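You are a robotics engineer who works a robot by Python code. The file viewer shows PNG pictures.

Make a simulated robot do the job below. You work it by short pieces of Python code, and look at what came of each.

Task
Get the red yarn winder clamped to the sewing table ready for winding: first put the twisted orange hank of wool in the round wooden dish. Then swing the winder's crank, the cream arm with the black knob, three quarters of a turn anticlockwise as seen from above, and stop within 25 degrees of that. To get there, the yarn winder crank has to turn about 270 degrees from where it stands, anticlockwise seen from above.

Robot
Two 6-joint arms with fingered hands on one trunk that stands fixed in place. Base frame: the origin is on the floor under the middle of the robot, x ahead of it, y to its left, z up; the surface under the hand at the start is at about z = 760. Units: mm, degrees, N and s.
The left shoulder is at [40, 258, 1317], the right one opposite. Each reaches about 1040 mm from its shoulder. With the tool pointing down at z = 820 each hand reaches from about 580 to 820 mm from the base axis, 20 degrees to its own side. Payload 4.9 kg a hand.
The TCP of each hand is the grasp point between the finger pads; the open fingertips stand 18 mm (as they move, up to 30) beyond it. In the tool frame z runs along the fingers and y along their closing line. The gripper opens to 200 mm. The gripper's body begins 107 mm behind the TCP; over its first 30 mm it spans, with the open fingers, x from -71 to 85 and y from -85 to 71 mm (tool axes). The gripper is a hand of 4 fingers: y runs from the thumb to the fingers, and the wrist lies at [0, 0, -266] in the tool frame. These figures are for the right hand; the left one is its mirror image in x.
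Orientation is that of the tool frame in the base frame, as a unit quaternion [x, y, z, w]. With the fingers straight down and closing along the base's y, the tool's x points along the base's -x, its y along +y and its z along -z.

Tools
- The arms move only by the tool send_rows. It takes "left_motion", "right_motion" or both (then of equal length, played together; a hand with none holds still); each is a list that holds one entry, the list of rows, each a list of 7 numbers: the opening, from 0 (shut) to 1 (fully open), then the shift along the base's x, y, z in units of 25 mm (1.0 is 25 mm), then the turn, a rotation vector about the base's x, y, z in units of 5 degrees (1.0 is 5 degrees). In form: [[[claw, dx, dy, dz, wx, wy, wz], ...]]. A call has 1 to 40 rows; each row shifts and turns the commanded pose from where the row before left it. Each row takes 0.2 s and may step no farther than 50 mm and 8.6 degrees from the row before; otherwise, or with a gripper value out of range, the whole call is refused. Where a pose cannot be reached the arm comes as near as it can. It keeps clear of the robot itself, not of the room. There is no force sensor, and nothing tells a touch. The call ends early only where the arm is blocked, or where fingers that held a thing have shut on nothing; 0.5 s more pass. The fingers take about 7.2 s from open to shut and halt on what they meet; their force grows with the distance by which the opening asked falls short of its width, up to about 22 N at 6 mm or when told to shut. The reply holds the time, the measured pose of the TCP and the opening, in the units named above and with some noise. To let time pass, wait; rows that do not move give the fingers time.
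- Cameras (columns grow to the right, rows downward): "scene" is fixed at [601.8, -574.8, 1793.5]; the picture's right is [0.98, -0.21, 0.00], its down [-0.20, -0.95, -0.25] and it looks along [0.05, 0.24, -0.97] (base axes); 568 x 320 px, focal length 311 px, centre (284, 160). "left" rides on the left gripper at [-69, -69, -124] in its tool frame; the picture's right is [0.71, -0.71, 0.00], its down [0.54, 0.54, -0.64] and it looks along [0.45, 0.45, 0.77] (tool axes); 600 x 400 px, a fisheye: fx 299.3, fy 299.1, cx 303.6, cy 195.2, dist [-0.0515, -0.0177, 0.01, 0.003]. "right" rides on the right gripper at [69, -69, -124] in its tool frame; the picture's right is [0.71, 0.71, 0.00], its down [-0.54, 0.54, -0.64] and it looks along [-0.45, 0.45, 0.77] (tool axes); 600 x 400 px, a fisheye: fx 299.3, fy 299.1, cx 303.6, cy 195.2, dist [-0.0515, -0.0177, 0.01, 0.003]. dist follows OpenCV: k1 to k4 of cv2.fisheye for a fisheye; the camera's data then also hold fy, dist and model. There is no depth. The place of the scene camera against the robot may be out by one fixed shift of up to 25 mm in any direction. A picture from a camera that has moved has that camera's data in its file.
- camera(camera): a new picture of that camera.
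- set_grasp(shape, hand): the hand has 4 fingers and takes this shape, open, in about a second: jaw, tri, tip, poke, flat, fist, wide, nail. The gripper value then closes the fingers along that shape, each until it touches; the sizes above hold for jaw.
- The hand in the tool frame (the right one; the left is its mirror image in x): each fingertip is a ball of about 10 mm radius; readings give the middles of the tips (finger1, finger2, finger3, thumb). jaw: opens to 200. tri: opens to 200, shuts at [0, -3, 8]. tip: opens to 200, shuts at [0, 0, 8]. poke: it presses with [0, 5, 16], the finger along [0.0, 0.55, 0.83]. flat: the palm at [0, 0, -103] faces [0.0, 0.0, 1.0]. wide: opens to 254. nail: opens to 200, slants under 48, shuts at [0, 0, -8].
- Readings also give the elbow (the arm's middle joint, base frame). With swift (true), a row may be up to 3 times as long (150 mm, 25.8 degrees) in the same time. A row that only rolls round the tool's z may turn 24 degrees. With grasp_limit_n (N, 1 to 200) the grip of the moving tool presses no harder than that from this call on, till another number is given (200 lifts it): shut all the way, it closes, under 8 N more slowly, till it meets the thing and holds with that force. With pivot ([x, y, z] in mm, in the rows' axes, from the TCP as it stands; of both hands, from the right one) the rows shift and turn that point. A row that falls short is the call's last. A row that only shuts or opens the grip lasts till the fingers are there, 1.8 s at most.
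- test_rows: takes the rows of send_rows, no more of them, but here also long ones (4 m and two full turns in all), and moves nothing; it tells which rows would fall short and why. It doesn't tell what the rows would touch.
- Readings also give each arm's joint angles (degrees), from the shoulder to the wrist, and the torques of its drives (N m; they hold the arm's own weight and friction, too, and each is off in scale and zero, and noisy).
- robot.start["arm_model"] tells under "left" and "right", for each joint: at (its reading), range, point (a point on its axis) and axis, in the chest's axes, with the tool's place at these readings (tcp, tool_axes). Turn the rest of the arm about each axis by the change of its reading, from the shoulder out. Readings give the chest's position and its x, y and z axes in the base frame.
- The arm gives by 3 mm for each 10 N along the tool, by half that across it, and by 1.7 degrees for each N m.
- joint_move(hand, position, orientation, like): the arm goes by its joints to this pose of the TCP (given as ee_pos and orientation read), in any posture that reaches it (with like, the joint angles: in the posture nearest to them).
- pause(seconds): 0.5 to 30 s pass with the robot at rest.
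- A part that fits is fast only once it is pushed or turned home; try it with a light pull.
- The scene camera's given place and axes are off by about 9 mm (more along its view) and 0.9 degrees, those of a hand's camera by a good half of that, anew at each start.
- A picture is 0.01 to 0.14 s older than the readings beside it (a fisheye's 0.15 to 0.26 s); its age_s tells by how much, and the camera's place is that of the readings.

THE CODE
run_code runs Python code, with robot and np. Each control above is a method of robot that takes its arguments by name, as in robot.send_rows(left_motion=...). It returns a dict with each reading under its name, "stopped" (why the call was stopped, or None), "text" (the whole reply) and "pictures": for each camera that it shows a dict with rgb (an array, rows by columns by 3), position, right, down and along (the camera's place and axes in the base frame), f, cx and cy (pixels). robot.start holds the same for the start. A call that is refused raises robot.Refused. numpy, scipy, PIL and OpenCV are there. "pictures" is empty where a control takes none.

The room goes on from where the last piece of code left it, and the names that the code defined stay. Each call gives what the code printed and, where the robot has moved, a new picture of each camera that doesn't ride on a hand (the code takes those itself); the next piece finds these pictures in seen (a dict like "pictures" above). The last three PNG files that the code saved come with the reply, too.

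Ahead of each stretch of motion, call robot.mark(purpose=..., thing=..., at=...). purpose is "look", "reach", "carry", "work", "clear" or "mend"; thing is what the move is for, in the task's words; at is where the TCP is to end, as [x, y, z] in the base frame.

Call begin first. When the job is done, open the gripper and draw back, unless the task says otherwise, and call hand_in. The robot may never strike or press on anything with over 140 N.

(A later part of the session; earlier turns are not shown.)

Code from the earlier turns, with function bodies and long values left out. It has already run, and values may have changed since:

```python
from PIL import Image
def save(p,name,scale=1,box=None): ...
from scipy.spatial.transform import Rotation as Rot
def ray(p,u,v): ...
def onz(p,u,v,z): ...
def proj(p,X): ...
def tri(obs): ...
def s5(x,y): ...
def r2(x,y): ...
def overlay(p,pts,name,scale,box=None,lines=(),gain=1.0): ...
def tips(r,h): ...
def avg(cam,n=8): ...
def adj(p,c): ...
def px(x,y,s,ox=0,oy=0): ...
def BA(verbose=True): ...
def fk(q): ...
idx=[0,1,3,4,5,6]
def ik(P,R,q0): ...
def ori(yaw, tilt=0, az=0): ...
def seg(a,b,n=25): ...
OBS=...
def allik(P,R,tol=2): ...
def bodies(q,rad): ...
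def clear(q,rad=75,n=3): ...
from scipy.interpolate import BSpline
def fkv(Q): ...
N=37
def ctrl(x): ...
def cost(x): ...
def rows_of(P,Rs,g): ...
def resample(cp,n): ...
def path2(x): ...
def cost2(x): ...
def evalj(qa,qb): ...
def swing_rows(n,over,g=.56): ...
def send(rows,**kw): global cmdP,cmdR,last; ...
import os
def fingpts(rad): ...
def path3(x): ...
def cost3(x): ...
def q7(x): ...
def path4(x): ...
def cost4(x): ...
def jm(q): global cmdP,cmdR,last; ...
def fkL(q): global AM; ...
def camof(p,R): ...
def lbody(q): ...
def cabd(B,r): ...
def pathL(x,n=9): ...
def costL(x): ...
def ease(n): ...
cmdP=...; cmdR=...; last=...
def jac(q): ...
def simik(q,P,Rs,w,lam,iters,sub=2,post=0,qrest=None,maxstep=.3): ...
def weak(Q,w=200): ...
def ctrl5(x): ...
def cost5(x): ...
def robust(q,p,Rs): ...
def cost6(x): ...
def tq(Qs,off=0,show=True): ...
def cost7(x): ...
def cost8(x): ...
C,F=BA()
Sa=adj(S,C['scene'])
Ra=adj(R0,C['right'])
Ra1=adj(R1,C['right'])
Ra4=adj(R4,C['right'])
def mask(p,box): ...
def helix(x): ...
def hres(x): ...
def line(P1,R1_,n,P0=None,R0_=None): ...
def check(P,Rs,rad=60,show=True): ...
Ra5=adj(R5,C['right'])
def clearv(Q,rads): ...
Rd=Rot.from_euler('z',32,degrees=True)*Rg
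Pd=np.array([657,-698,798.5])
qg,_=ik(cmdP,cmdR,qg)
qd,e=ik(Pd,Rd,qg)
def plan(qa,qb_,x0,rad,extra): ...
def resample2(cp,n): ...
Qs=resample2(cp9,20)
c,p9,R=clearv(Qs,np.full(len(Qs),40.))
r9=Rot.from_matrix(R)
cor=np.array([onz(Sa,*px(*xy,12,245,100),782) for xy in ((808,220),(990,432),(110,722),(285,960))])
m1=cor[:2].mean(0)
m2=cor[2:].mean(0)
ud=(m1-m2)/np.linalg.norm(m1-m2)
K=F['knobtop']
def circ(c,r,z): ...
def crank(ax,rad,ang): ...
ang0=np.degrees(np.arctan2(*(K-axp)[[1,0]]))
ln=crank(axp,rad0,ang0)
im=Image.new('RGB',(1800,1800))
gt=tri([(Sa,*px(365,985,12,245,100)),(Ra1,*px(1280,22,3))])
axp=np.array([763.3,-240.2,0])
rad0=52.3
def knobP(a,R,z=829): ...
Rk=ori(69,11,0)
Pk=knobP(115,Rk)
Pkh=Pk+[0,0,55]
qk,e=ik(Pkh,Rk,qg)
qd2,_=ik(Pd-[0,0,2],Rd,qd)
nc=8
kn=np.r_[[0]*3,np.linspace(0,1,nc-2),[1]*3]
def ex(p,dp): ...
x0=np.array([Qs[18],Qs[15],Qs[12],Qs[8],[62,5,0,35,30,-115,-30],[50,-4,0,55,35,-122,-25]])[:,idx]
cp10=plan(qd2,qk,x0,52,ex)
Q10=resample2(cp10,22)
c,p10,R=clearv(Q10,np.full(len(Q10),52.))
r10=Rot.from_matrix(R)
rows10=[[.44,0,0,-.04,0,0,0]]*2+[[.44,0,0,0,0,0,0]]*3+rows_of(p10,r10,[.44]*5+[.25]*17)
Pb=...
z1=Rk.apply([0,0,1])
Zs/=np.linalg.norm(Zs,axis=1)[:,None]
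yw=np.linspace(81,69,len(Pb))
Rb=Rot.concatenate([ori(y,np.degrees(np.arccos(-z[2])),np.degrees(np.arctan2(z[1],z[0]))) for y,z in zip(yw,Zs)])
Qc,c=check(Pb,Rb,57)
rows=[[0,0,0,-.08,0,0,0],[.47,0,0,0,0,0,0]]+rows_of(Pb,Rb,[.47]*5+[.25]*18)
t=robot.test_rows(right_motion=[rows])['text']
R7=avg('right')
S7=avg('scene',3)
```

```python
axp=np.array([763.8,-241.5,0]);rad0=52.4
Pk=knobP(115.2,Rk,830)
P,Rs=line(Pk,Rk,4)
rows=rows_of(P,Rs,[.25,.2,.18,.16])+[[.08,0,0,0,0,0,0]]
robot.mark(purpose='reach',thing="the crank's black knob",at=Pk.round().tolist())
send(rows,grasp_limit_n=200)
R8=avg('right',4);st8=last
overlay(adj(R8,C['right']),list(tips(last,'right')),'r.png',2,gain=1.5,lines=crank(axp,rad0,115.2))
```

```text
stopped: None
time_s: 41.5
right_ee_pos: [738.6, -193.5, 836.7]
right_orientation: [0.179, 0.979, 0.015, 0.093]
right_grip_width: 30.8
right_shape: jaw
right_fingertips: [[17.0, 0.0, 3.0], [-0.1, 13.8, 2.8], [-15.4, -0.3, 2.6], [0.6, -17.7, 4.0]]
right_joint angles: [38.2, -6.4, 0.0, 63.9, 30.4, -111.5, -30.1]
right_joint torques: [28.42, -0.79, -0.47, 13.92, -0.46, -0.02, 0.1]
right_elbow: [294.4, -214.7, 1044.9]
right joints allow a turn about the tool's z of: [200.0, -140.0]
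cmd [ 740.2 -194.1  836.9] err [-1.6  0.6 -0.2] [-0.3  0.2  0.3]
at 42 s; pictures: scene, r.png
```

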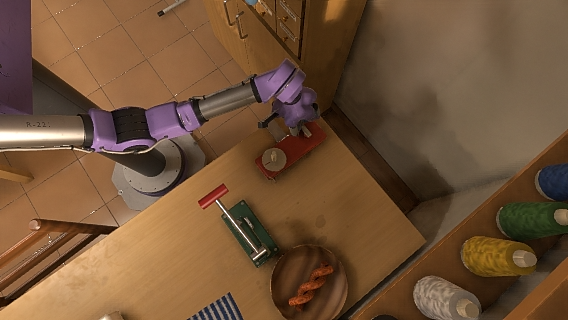

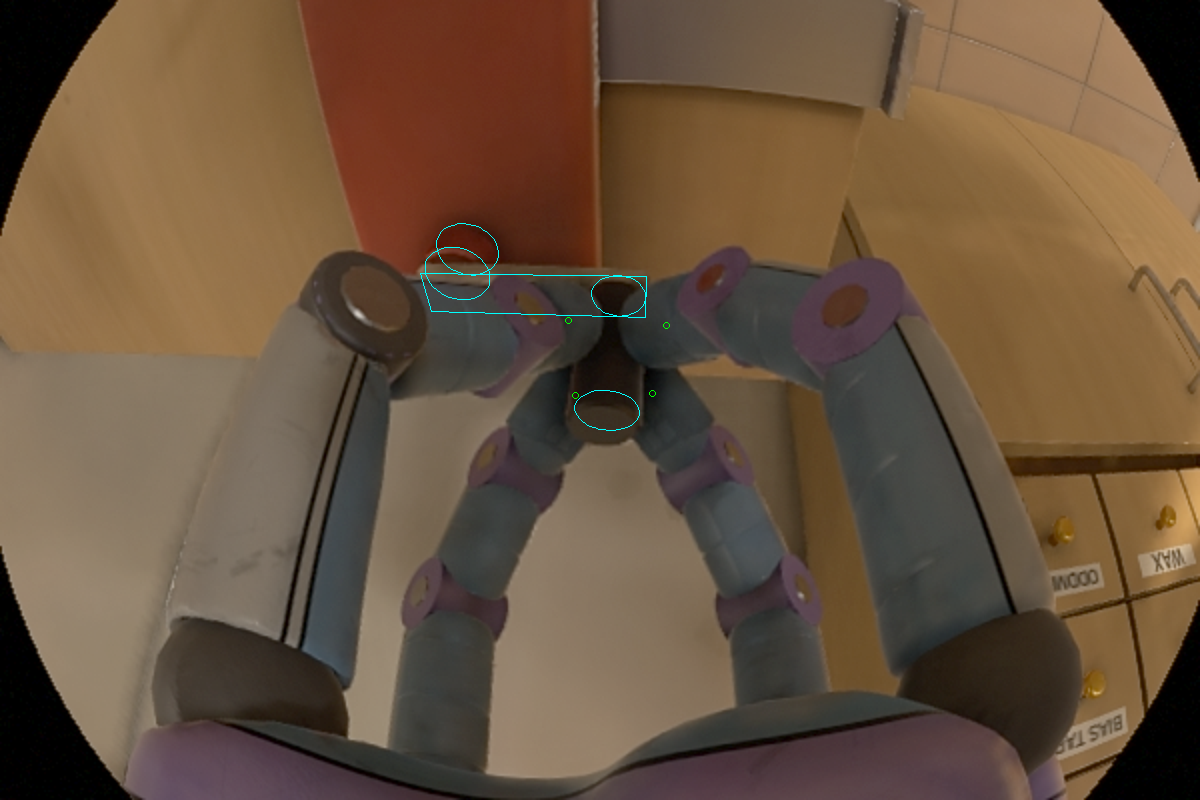

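```python
A=115.2+271*ease(30)
P=np.array([knobP(a,Rk,830) for a in A]);rows=rows_of(P,[Rk]*len(P),.08)
Qc,c=check(P,[Rk]*len(P),20,False);print(c.min(0))
t=robot.test_rows(right_motion=[rows])['text'];print(t);assert t.startswith('every')
robot.mark(purpose='work',thing="the winder's crank",at=P[-1].round().tolist())
send(rows,grasp_limit_n=13)
R9=avg('right',4);S9=avg('scene',4);st9=last
overlay(adj(R9,C['right']),list(tips(last,'right')),'r.png',2,gain=1.5,lines=crank(axp,rad0,385))
overlay(adj(S9,C['scene']),[],'s.png',8,(240,80,360,200),gain=1.5,lines=crank(axp,rad0,385))
```

```text
[ 76.7  90.  213.1  20.9 243.9 313.1 440.  366.1 340.5 258.7 311.8]
every row is in reach
right fingertips at the last pose, as now bent (base frame): [[795.0, -212.0, 831.0], [815.0, -205.0, 835.0], [824.0, -224.0, 836.0], [804.0, -234.0, 832.0]]
stopped: None
time_s: 48.0
right_ee_pos: [809.5, -218.1, 838.3]
right_orientation: [0.18, 0.979, 0.016, 0.095]
right_grip_width: 27.4
right_shape: jaw
right_fingertips: [[16.6, 4.7, 3.8], [-0.4, 10.6, 2.0], [-12.1, -0.3, 2.3], [-0.3, -21.2, 5.1]]
right_joint angles: [54.3, -3.2, 0.0, 36.6, 26.5, -95.6, -37.7]
right_joint torques: [28.61, -1.4, -0.99, 11.51, 0.26, -0.85, 0.28]
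right_elbow: [361.0, -239.9, 1126.6]
right joints allow a turn about the tool's z of: [210.0, -130.0]
cmd [ 809.5 -218.4  836.9] err [0.  0.3 1.4] [-0.2 -0.1  0.1]
at 48 s; pictures: scene, r.png, s.png
```

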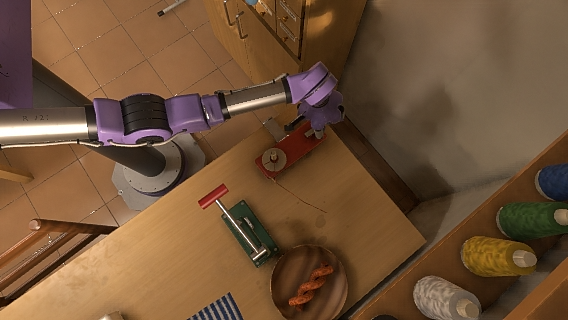

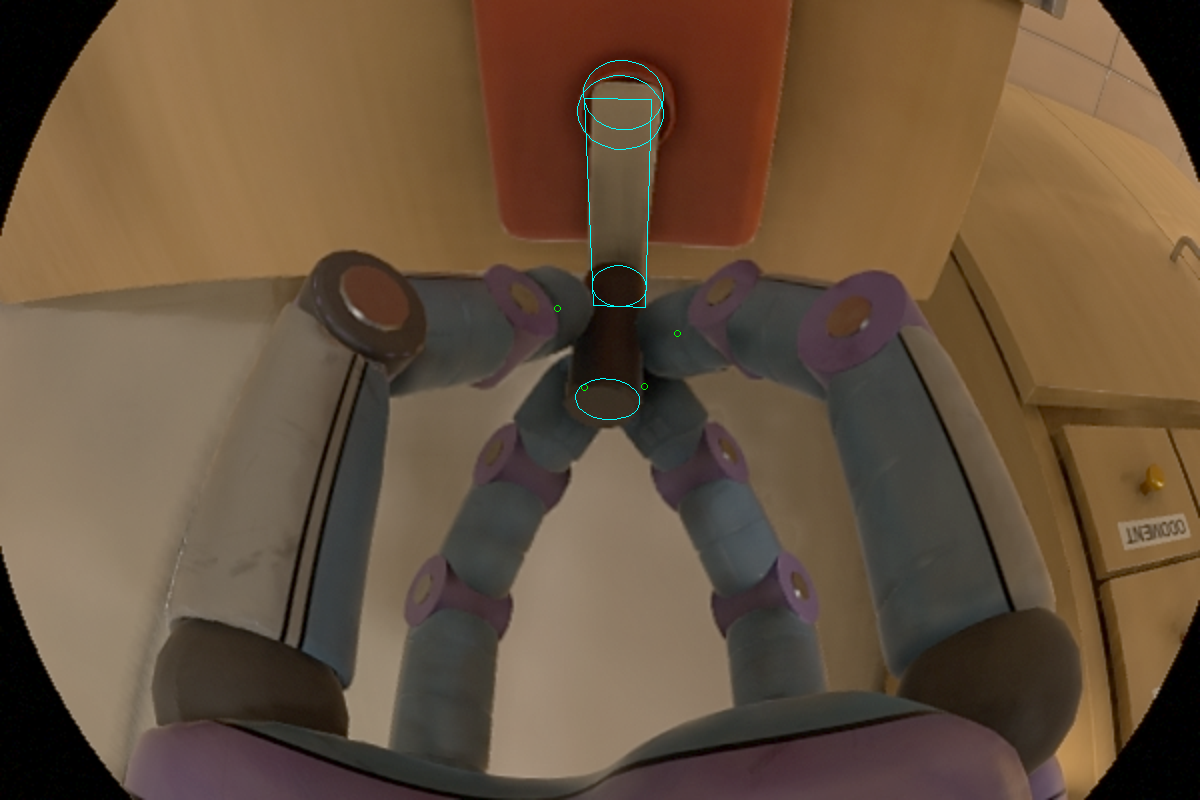

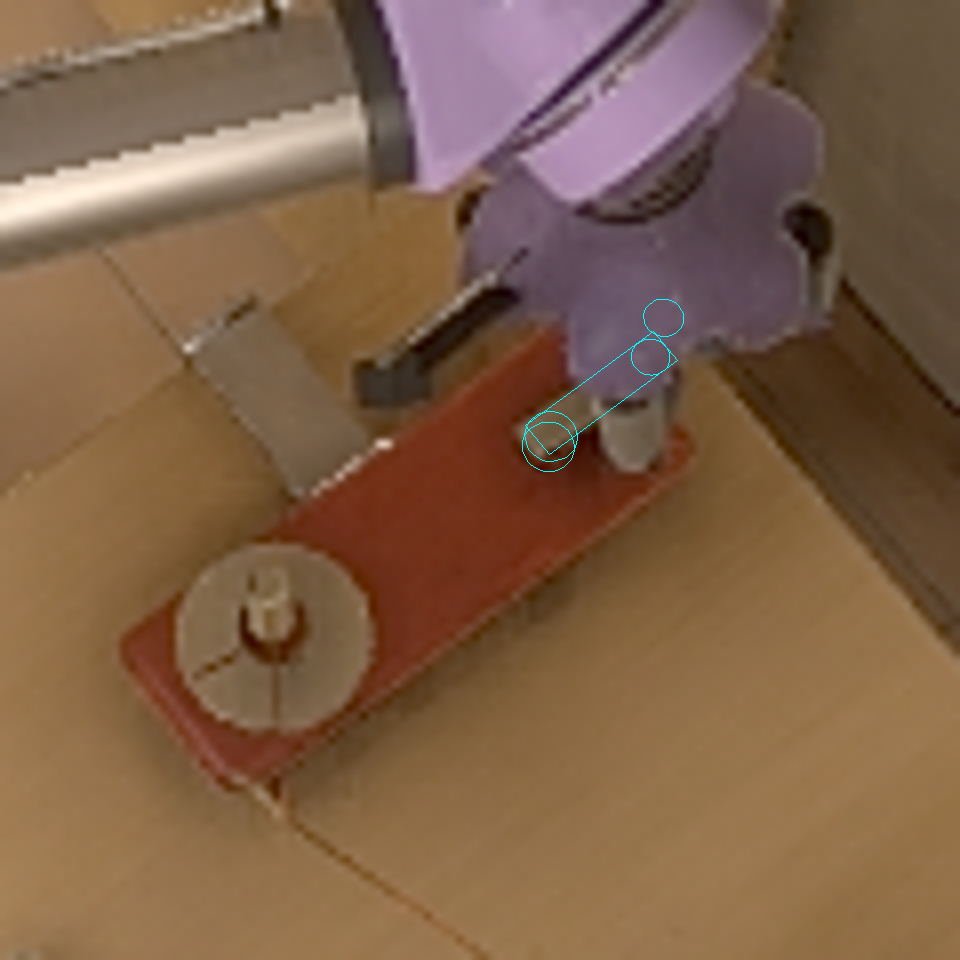

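```python
Pe=cmdP+[-18,0,125]
P,Rs=line(Pe,Rk,7)
rows=[[.27,0,0,0,0,0,0]]+rows_of(P,Rs,.48)
Qc,c=check(P,Rs,55,False);print(c.min(0))
robot.mark(purpose='clear',thing="the winder's crank",at=Pe.round().tolist())
send(rows)
R10=avg('right',4);S10=avg('scene',6)
Ra10=adj(R10,C['right']);Sa10=adj(S10,C['scene'])
overlay(Ra10,[],'r.png',2,gain=1.5,lines=crank(axp,rad0,385))
overlay(Sa10,[],'s.png',3,gain=1.5,lines=crank(axp,rad0,385)[2:3])
L10=avg('left',4);overlay(L10,[],'l.png',2,gain=1.4)
```

```text
[123.2 143.5 296.8  77.3 143.4 206.9 317.5 260.8 381.1 327.3 332.5]
stopped: None
time_s: 51.0
right_ee_pos: [791.2, -218.4, 961.1]
right_orientation: [0.182, 0.979, 0.017, 0.094]
right_grip_width: 95.8
right_shape: jaw
right_fingertips: [[57.5, 0.3, 7.7], [-0.3, 57.2, 8.1], [-57.8, -0.4, 7.7], [0.2, -58.0, 8.1]]
right_joint angles: [52.6, -3.7, 0.0, 57.4, 39.7, -122.9, -24.4]
right_joint torques: [31.94, 0.91, -0.38, 13.08, -0.13, -0.21, 0.08]
right_elbow: [358.2, -233.4, 1116.9]
right joints allow a turn about the tool's z of: [190.0, -140.0]
cmd [ 791.5 -218.4  961.9] err [-0.3 -0.  -0.8] [-0.   0.  -0.1]
at 51 s; pictures: scene, r.png, s.png, l.png
```

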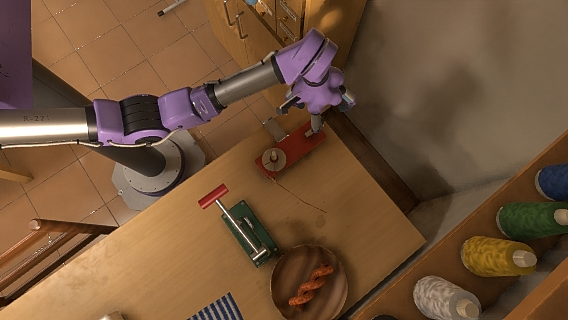

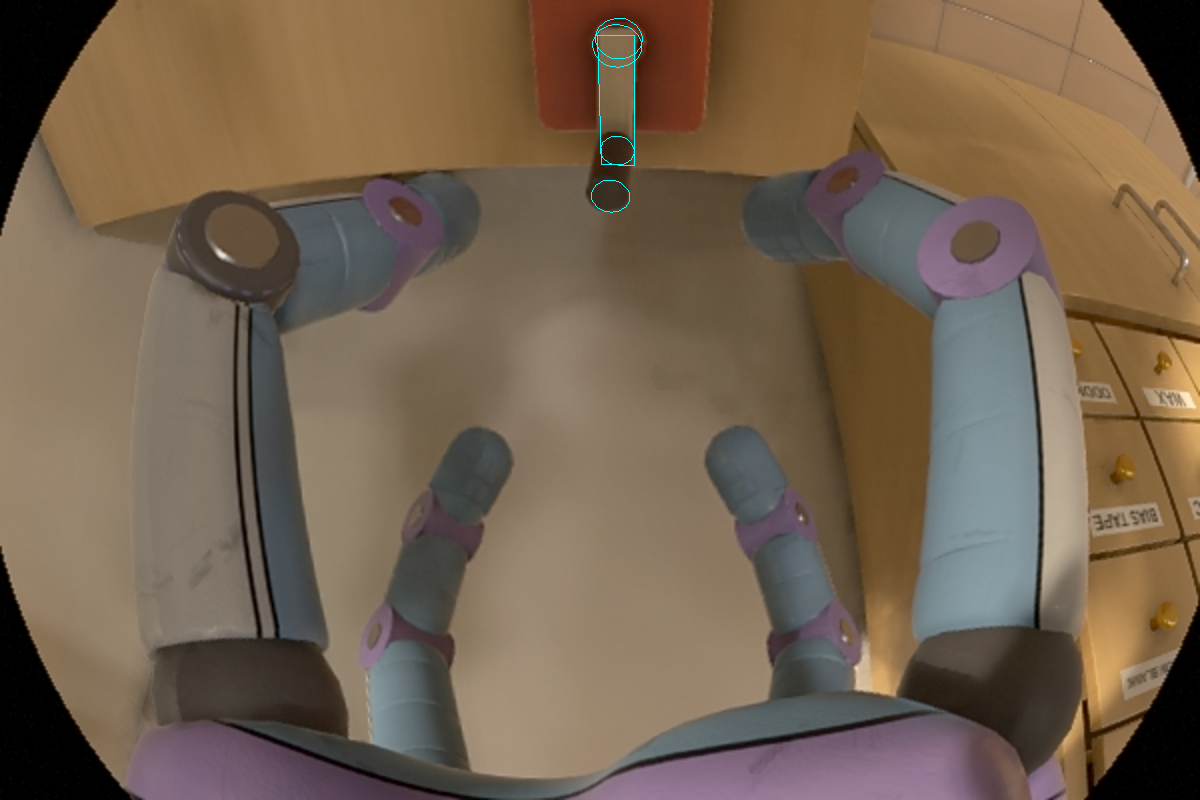

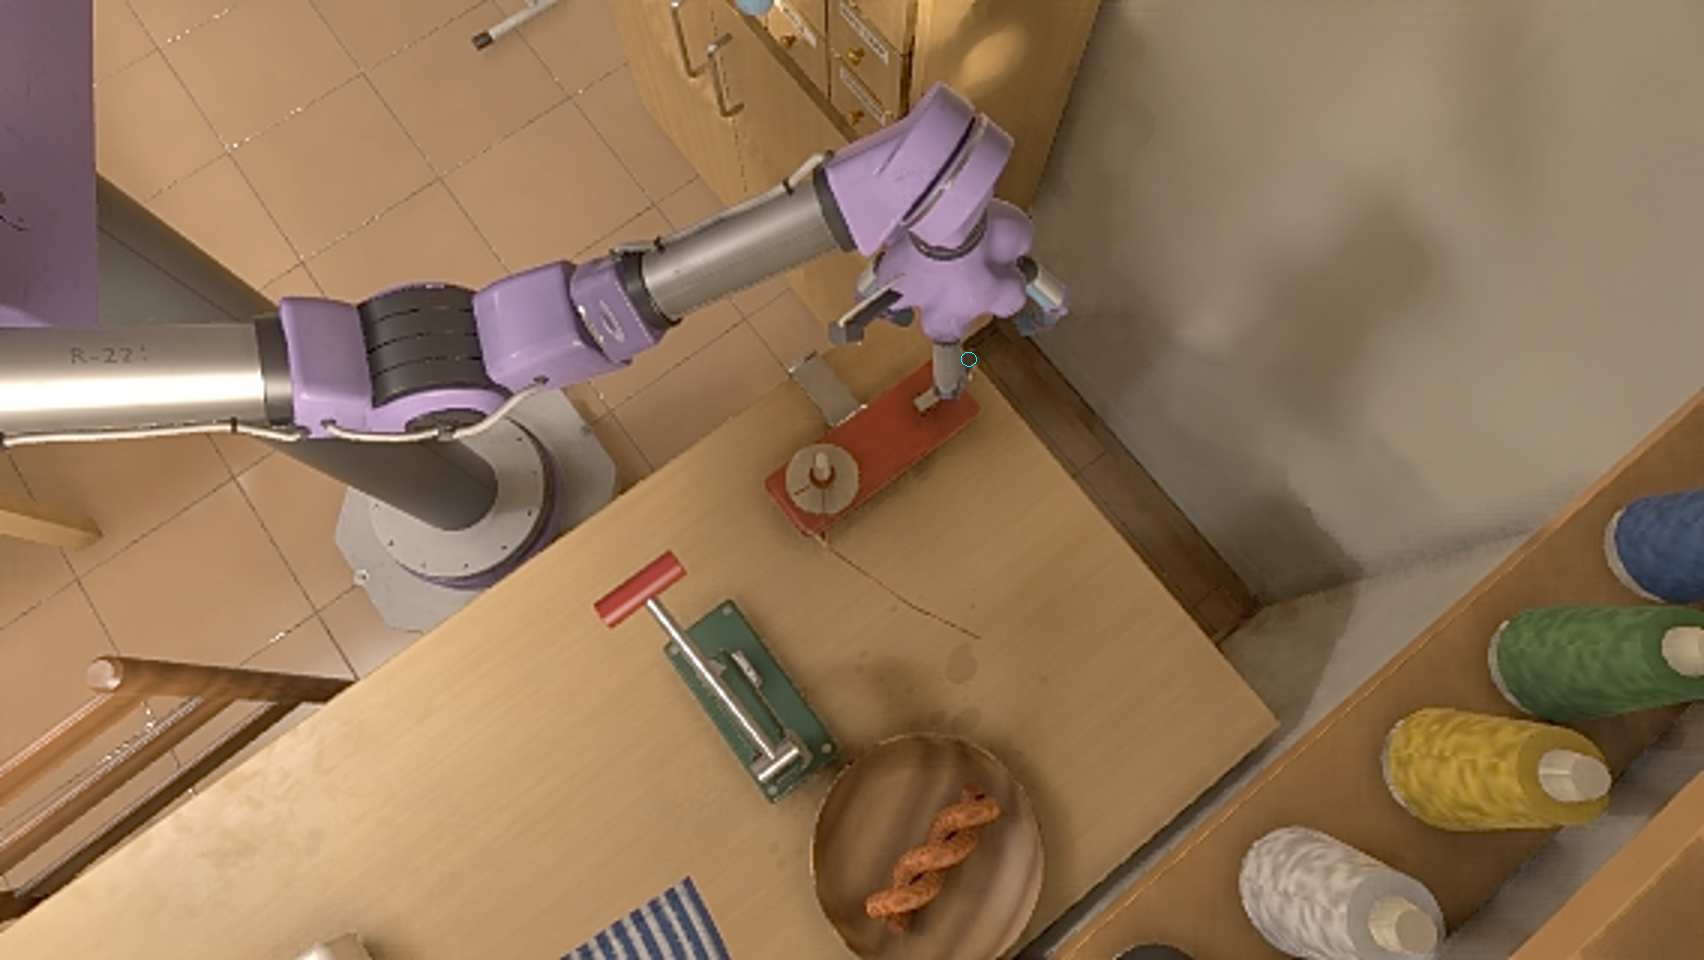

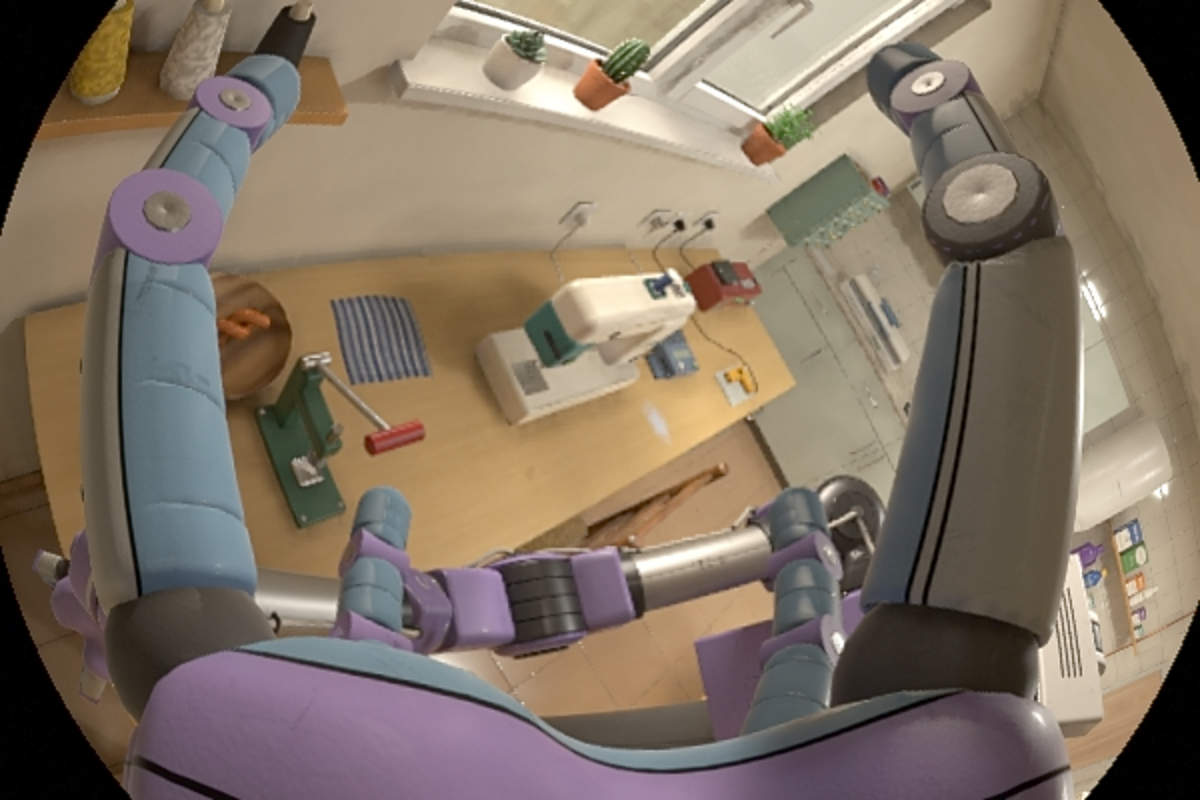

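Request:
hand_in()

```text
Handed in.
```

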